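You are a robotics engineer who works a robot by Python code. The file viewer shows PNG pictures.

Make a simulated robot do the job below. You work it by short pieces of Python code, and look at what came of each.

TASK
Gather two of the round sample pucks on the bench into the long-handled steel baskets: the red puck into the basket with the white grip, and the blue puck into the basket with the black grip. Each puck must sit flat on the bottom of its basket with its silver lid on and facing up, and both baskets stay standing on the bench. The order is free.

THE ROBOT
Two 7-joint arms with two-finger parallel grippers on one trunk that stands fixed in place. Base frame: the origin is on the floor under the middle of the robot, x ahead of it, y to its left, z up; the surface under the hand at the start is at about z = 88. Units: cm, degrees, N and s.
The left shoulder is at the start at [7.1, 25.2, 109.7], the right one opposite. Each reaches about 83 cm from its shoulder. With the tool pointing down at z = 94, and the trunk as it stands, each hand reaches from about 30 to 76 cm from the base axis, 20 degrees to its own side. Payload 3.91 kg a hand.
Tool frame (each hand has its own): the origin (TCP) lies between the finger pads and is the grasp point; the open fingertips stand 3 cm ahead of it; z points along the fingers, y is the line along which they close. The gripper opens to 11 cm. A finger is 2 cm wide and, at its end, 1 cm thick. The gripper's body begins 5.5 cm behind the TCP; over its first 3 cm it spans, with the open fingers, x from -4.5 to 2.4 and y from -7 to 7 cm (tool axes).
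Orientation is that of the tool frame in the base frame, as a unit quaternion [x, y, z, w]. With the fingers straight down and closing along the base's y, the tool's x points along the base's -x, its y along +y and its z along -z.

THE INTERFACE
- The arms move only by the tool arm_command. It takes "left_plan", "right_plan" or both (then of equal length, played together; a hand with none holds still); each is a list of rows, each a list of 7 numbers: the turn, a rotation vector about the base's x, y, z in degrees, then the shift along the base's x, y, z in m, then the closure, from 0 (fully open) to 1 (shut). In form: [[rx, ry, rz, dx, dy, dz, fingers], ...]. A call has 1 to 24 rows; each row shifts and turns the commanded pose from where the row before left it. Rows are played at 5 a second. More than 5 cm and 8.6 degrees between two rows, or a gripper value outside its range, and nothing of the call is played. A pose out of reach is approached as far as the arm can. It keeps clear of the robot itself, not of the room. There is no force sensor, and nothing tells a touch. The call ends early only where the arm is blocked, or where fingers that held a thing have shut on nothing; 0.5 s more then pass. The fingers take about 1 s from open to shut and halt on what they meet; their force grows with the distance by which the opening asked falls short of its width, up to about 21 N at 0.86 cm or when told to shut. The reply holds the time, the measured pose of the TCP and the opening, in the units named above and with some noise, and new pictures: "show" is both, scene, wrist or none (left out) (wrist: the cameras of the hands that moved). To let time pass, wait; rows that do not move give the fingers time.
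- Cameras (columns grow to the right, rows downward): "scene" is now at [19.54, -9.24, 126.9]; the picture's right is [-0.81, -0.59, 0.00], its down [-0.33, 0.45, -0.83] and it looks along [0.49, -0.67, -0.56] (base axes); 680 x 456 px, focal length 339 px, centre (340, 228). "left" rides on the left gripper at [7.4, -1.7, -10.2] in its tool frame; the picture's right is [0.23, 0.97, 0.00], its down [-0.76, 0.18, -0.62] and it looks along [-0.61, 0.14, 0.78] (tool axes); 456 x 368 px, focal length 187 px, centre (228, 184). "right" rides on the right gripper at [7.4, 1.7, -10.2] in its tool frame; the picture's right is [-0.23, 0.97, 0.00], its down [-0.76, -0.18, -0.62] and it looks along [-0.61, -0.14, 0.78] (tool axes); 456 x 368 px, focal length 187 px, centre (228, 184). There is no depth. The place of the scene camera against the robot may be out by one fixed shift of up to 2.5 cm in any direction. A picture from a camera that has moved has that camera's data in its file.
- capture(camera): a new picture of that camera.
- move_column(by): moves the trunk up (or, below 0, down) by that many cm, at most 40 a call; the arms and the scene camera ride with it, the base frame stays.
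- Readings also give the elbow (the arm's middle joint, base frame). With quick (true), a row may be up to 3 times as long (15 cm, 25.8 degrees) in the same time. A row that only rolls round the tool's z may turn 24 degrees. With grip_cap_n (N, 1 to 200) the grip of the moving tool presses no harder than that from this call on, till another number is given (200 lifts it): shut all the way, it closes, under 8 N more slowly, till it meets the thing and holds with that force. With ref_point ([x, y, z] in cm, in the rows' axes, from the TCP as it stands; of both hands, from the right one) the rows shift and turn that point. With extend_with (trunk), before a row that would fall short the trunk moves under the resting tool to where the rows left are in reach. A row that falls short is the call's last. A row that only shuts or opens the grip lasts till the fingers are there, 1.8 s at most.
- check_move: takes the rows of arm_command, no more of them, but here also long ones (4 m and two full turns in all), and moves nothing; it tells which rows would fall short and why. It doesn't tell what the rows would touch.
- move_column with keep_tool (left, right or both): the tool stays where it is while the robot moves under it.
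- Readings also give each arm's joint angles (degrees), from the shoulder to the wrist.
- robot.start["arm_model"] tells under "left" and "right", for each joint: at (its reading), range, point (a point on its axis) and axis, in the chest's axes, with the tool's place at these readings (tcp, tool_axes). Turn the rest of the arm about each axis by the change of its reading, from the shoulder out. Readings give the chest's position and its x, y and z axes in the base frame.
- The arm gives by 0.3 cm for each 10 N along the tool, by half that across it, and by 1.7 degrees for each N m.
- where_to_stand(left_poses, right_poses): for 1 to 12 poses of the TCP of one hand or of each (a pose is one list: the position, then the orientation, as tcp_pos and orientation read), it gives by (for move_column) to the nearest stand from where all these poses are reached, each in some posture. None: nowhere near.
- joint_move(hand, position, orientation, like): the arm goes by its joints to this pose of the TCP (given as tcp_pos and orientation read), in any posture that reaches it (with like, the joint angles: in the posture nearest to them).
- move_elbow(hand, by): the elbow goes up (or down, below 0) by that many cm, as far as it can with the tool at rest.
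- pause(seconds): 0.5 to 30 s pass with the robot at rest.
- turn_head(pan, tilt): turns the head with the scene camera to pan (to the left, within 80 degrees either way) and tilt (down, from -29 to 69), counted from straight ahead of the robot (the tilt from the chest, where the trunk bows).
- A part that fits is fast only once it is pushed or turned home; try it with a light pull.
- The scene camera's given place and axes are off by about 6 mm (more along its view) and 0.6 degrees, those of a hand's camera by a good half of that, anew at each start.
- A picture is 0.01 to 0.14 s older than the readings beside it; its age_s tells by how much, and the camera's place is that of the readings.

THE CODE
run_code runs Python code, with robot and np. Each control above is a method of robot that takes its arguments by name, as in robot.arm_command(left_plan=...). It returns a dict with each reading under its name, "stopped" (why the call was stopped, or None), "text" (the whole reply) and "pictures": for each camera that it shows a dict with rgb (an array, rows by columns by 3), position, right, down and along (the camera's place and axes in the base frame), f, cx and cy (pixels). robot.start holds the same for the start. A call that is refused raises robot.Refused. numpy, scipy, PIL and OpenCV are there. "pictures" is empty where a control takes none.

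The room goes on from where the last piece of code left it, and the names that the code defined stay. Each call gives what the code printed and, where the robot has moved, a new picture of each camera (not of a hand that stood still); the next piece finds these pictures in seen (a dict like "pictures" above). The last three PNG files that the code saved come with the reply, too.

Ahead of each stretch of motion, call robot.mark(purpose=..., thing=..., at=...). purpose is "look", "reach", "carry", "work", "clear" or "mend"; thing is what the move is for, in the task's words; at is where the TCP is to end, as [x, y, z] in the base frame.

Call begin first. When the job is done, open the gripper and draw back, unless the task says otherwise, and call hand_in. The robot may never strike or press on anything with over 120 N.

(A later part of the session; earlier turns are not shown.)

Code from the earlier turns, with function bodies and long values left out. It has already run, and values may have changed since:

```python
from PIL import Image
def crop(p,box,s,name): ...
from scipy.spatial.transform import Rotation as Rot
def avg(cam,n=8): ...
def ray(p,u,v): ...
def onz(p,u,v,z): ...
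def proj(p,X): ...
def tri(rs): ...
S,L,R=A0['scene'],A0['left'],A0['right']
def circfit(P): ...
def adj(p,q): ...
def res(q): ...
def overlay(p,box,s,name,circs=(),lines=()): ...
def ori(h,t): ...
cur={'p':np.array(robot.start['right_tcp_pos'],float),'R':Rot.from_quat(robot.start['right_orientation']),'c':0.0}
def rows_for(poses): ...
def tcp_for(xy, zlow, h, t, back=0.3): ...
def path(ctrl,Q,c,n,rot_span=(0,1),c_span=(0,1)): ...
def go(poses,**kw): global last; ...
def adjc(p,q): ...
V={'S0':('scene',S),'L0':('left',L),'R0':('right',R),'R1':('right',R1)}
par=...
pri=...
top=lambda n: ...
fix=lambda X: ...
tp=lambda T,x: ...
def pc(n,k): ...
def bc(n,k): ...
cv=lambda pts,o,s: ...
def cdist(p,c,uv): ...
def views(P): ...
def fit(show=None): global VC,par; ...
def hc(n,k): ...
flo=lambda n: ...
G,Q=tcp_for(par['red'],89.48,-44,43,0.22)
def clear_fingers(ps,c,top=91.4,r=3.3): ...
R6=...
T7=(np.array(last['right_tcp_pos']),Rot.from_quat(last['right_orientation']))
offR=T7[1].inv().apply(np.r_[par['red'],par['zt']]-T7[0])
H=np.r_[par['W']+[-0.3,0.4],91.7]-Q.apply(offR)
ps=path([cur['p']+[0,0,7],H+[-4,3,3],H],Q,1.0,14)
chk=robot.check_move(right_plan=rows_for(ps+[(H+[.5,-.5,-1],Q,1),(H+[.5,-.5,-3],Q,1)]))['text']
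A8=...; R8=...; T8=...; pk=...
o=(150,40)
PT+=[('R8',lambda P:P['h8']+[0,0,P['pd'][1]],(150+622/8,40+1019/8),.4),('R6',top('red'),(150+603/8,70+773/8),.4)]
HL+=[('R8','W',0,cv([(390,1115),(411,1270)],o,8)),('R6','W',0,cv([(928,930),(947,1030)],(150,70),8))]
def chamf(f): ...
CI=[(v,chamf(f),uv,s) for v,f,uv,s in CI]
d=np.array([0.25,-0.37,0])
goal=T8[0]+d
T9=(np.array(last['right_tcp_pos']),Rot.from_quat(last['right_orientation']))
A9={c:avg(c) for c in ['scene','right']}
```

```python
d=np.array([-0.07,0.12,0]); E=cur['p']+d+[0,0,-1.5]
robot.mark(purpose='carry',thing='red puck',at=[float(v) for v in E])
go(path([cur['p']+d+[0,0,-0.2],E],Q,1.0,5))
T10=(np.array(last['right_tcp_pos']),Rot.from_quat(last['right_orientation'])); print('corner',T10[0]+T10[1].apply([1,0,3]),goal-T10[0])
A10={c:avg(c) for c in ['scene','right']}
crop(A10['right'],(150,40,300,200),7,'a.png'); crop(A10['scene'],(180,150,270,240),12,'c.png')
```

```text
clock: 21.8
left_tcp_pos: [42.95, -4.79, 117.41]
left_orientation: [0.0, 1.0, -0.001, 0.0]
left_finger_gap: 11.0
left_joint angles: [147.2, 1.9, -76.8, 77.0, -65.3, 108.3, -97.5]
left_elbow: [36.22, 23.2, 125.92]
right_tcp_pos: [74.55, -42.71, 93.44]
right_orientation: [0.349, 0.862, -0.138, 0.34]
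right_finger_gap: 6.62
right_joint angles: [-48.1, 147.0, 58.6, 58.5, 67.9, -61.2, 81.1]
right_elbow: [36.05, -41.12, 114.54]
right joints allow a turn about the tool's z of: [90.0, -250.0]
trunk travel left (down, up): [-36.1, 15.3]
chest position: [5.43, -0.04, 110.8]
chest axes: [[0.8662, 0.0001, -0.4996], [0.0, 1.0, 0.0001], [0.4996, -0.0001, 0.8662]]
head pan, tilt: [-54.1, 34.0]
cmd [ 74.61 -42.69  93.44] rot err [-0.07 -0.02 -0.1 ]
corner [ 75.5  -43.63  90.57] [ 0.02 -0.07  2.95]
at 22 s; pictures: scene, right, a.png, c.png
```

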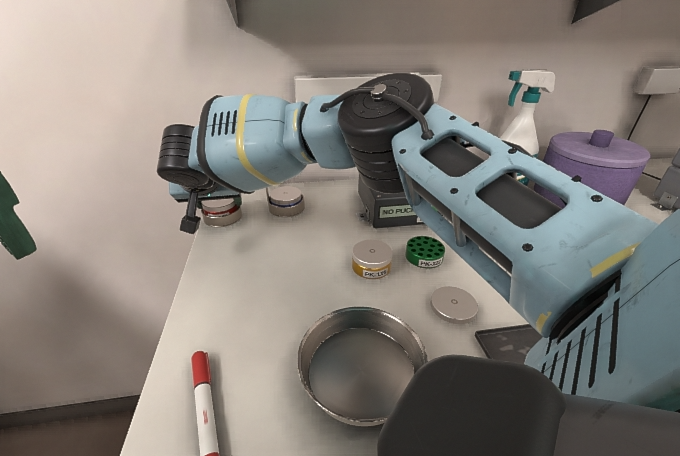

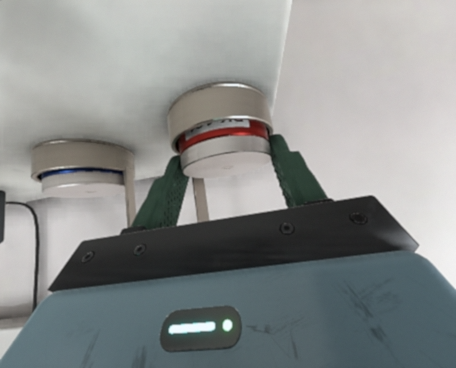

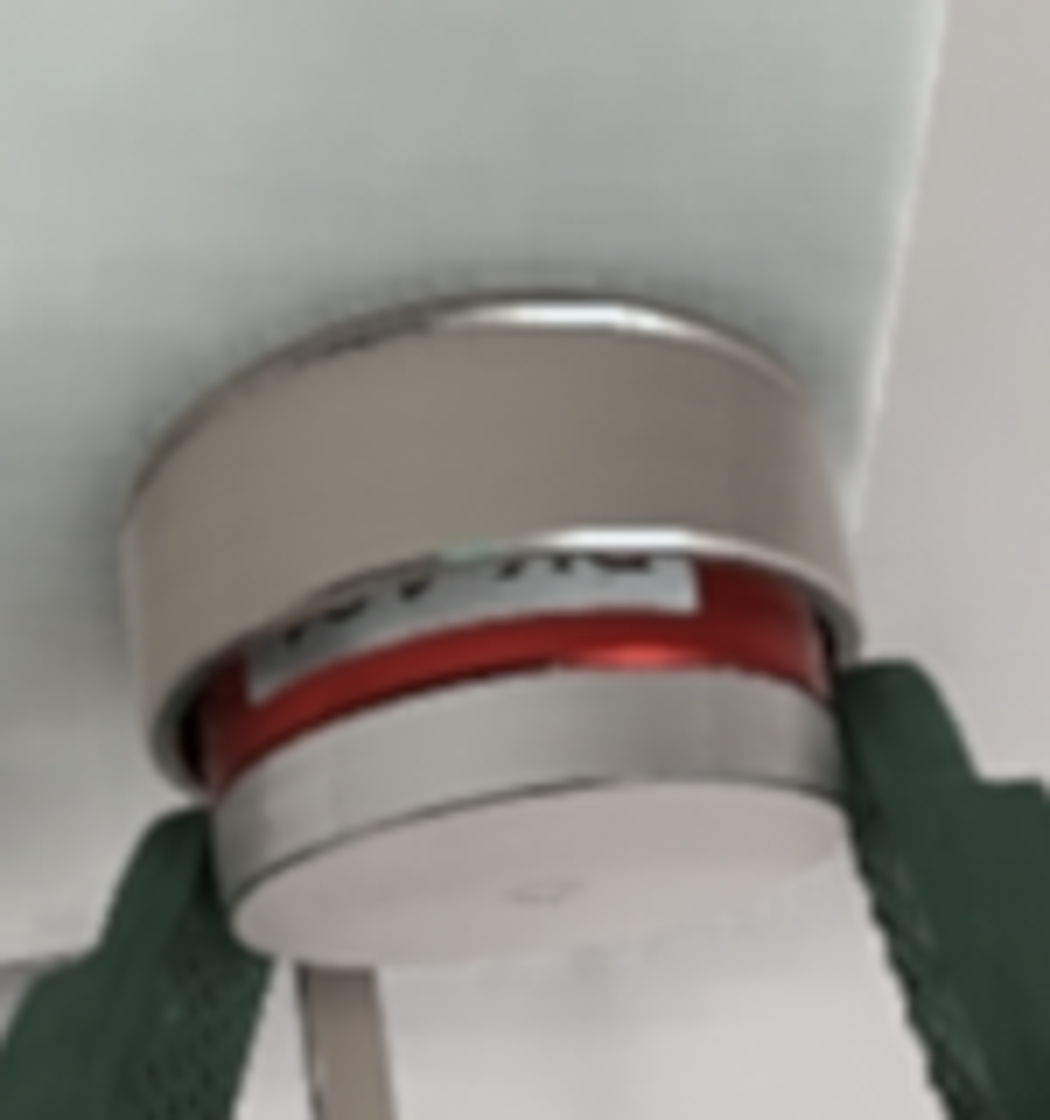

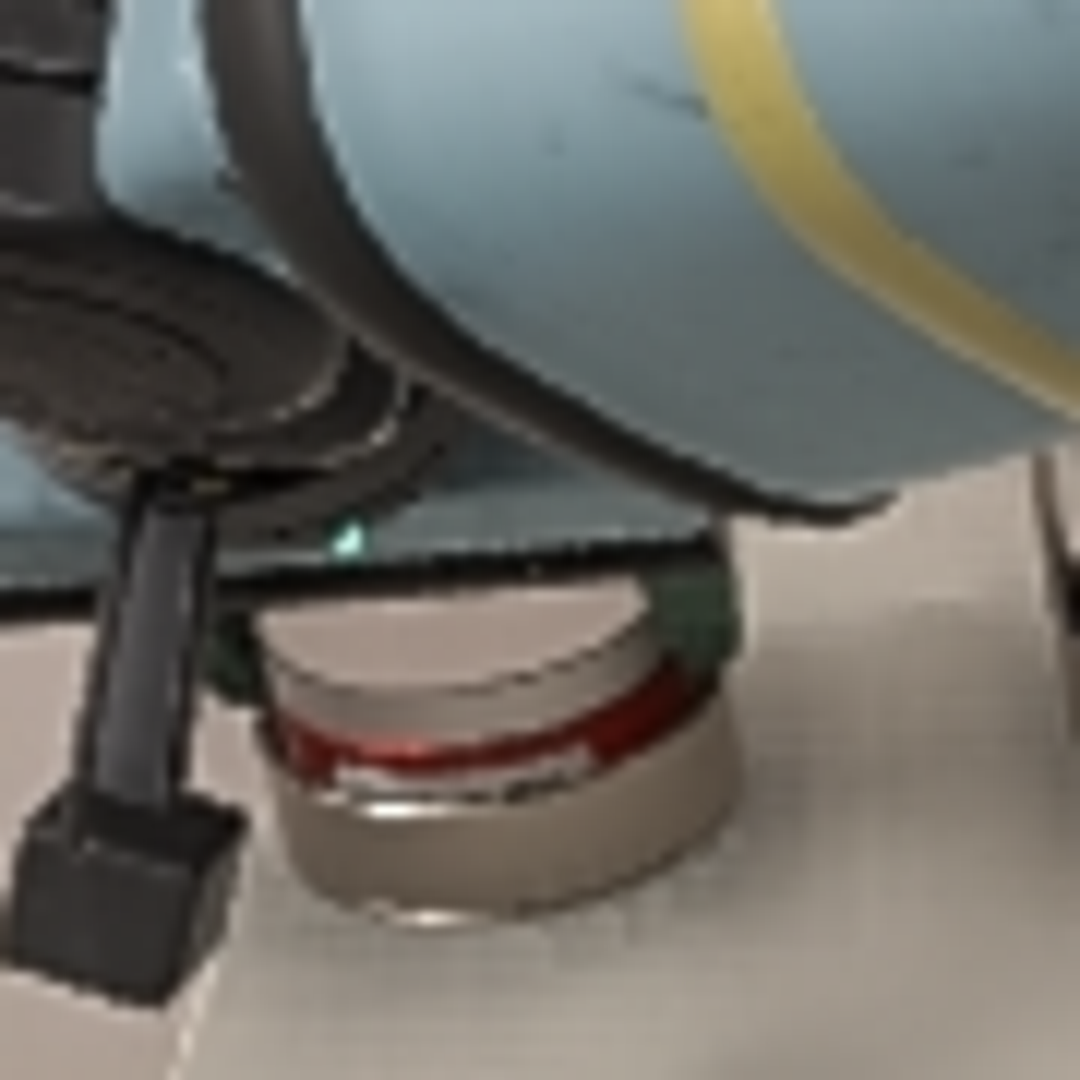

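```python
p0=cur['p'].copy(); End=np.array([55,-44,105.]); cur['c']=0.22
ps=[(p0,Q,0.22)]+path([p0+[-4,3.8,7],(63,-38,104),End],ori(-15,22),0.0,13,rot_span=(0.28,1),c_span=(0.25,0.7))
rw=np.array(rows_for(ps)); print(np.linalg.norm(rw[:,:3],axis=1).max(),np.linalg.norm(rw[:,3:6],axis=1).max(),clear_fingers(ps,par['W'],top=91.8))
chk=robot.check_move(right_plan=rows_for(ps))['text']; print(chk)
if 'every' in chk:
    robot.mark(purpose='clear',thing='red puck',at=[float(v) for v in End])
    go(ps)
    AF={c:avg(c) for c in ['scene','right']}
    cs=[(*par[n],88.35+d,3.3) for n in 'WB' for d in (3.33,)]+[bc(n,'top')(par) for n in 'WB']
    overlay(adjc(AF['scene'],par['scene']),(190,100,320,240),8,'a.png',cs)
    crop(AF['right'],(150,130,330,230),7,'b.png')
    Image.fromarray(np.vstack([S['rgb'],AF['scene']['rgb']]).astype(np.uint8)).save('c.png')
```

```text
5.971998777572465 0.030186418872605862 [ 0.88  0.88  1.08  1.89  3.46  5.58  8.05 10.42 12.5  14.36 15.93 17.13
 17.89 18.14]
every row is in reach
clock: 25.3
left_tcp_pos: [42.93, -4.78, 117.42]
left_orientation: [0.0, 1.0, -0.001, 0.0]
left_finger_gap: 11.0
left_joint angles: [147.3, 1.9, -76.8, 77.0, -65.2, 108.4, -97.5]
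left_elbow: [36.22, 23.2, 125.92]
right_tcp_pos: [54.93, -43.67, 104.92]
right_orientation: [0.127, 0.973, -0.026, 0.189]
right_finger_gap: 10.85
right_joint angles: [-22.7, 113.2, 64.6, 99.3, 89.6, -81.5, 45.3]
right_elbow: [20.14, -54.49, 118.0]
right joints allow a turn about the tool's z of: [120.0, -210.0]
trunk travel left (down, up): [-36.1, 15.3]
chest position: [5.42, -0.03, 110.75]
chest axes: [[0.8661, -0.0001, -0.5], [0.0001, 1.0, 0.0], [0.5, 0.0, 0.8661]]
head pan, tilt: [-54.1, 34.0]
cmd [ 55. -44. 105.] rot err [-0.14  0.03  0.1 ]
at 25 s; pictures: scene, right, a.png, b.png, c.png
```

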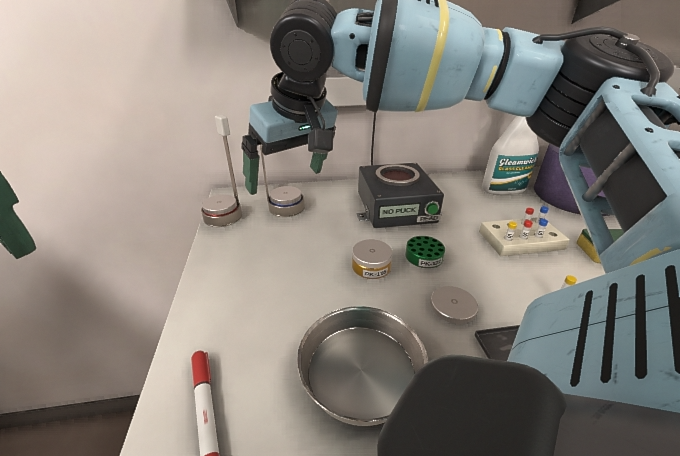

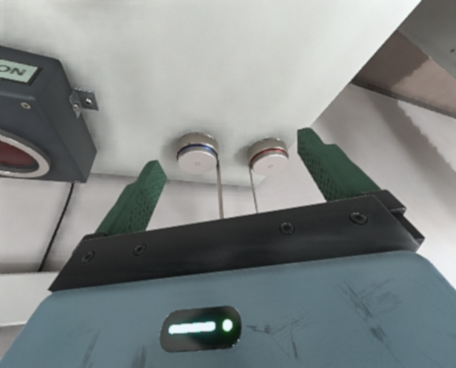

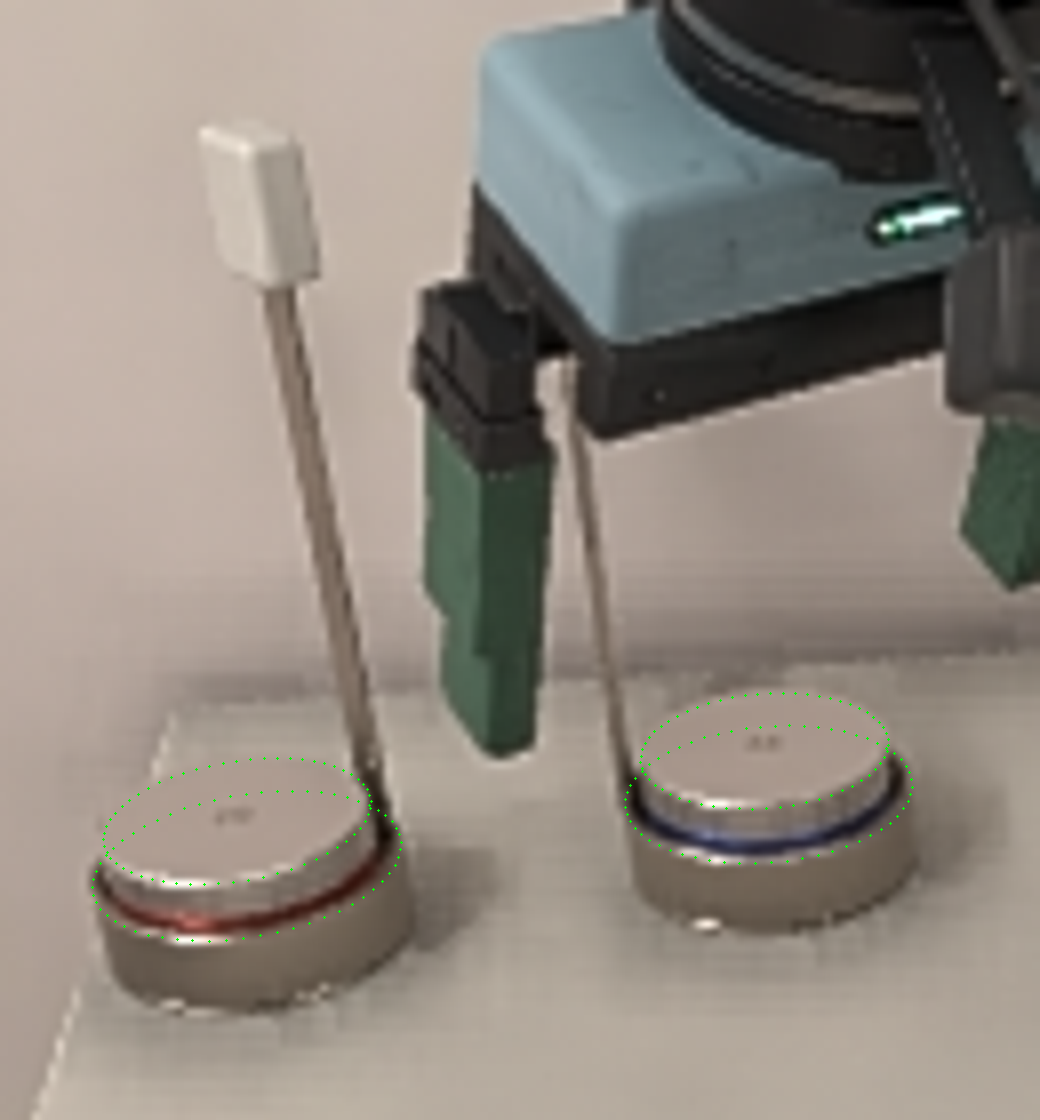

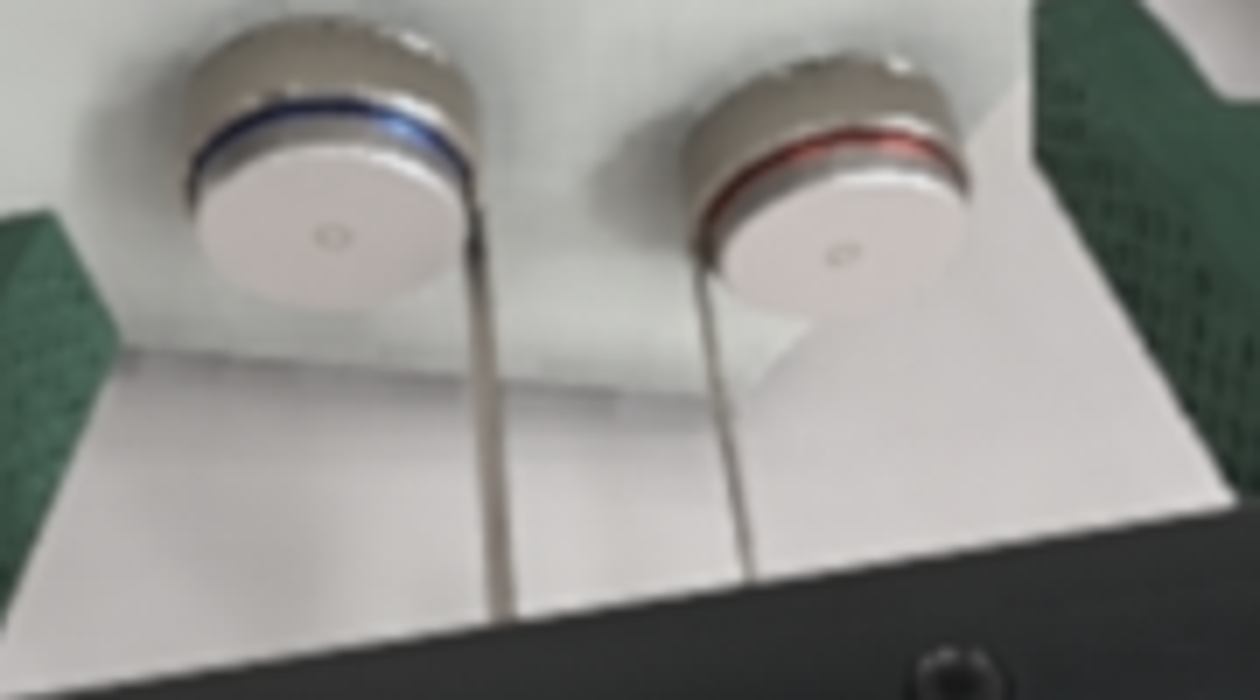

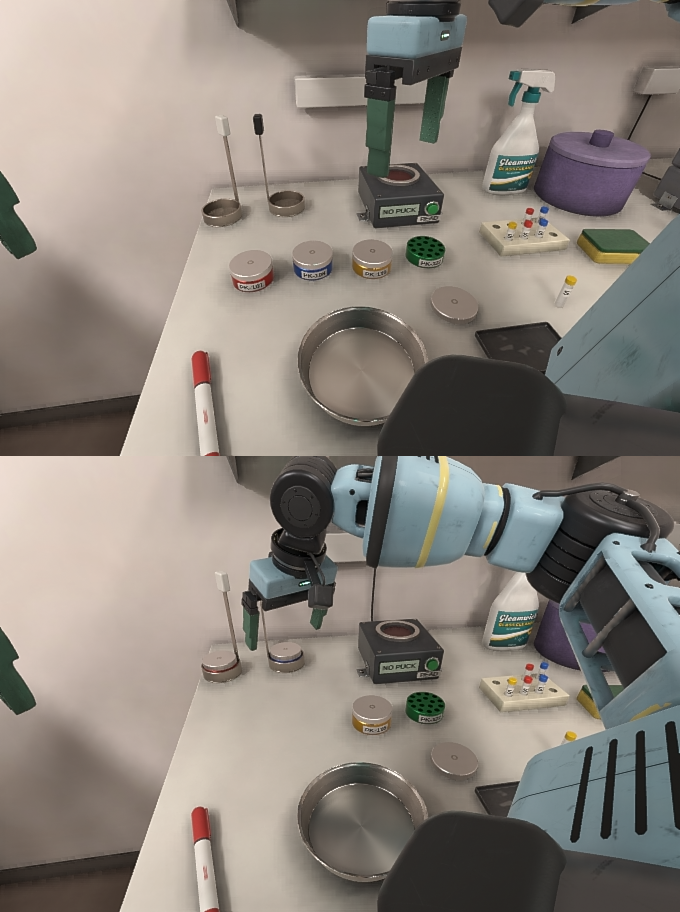

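Request:
hand_in()

```text
Handed in.
```

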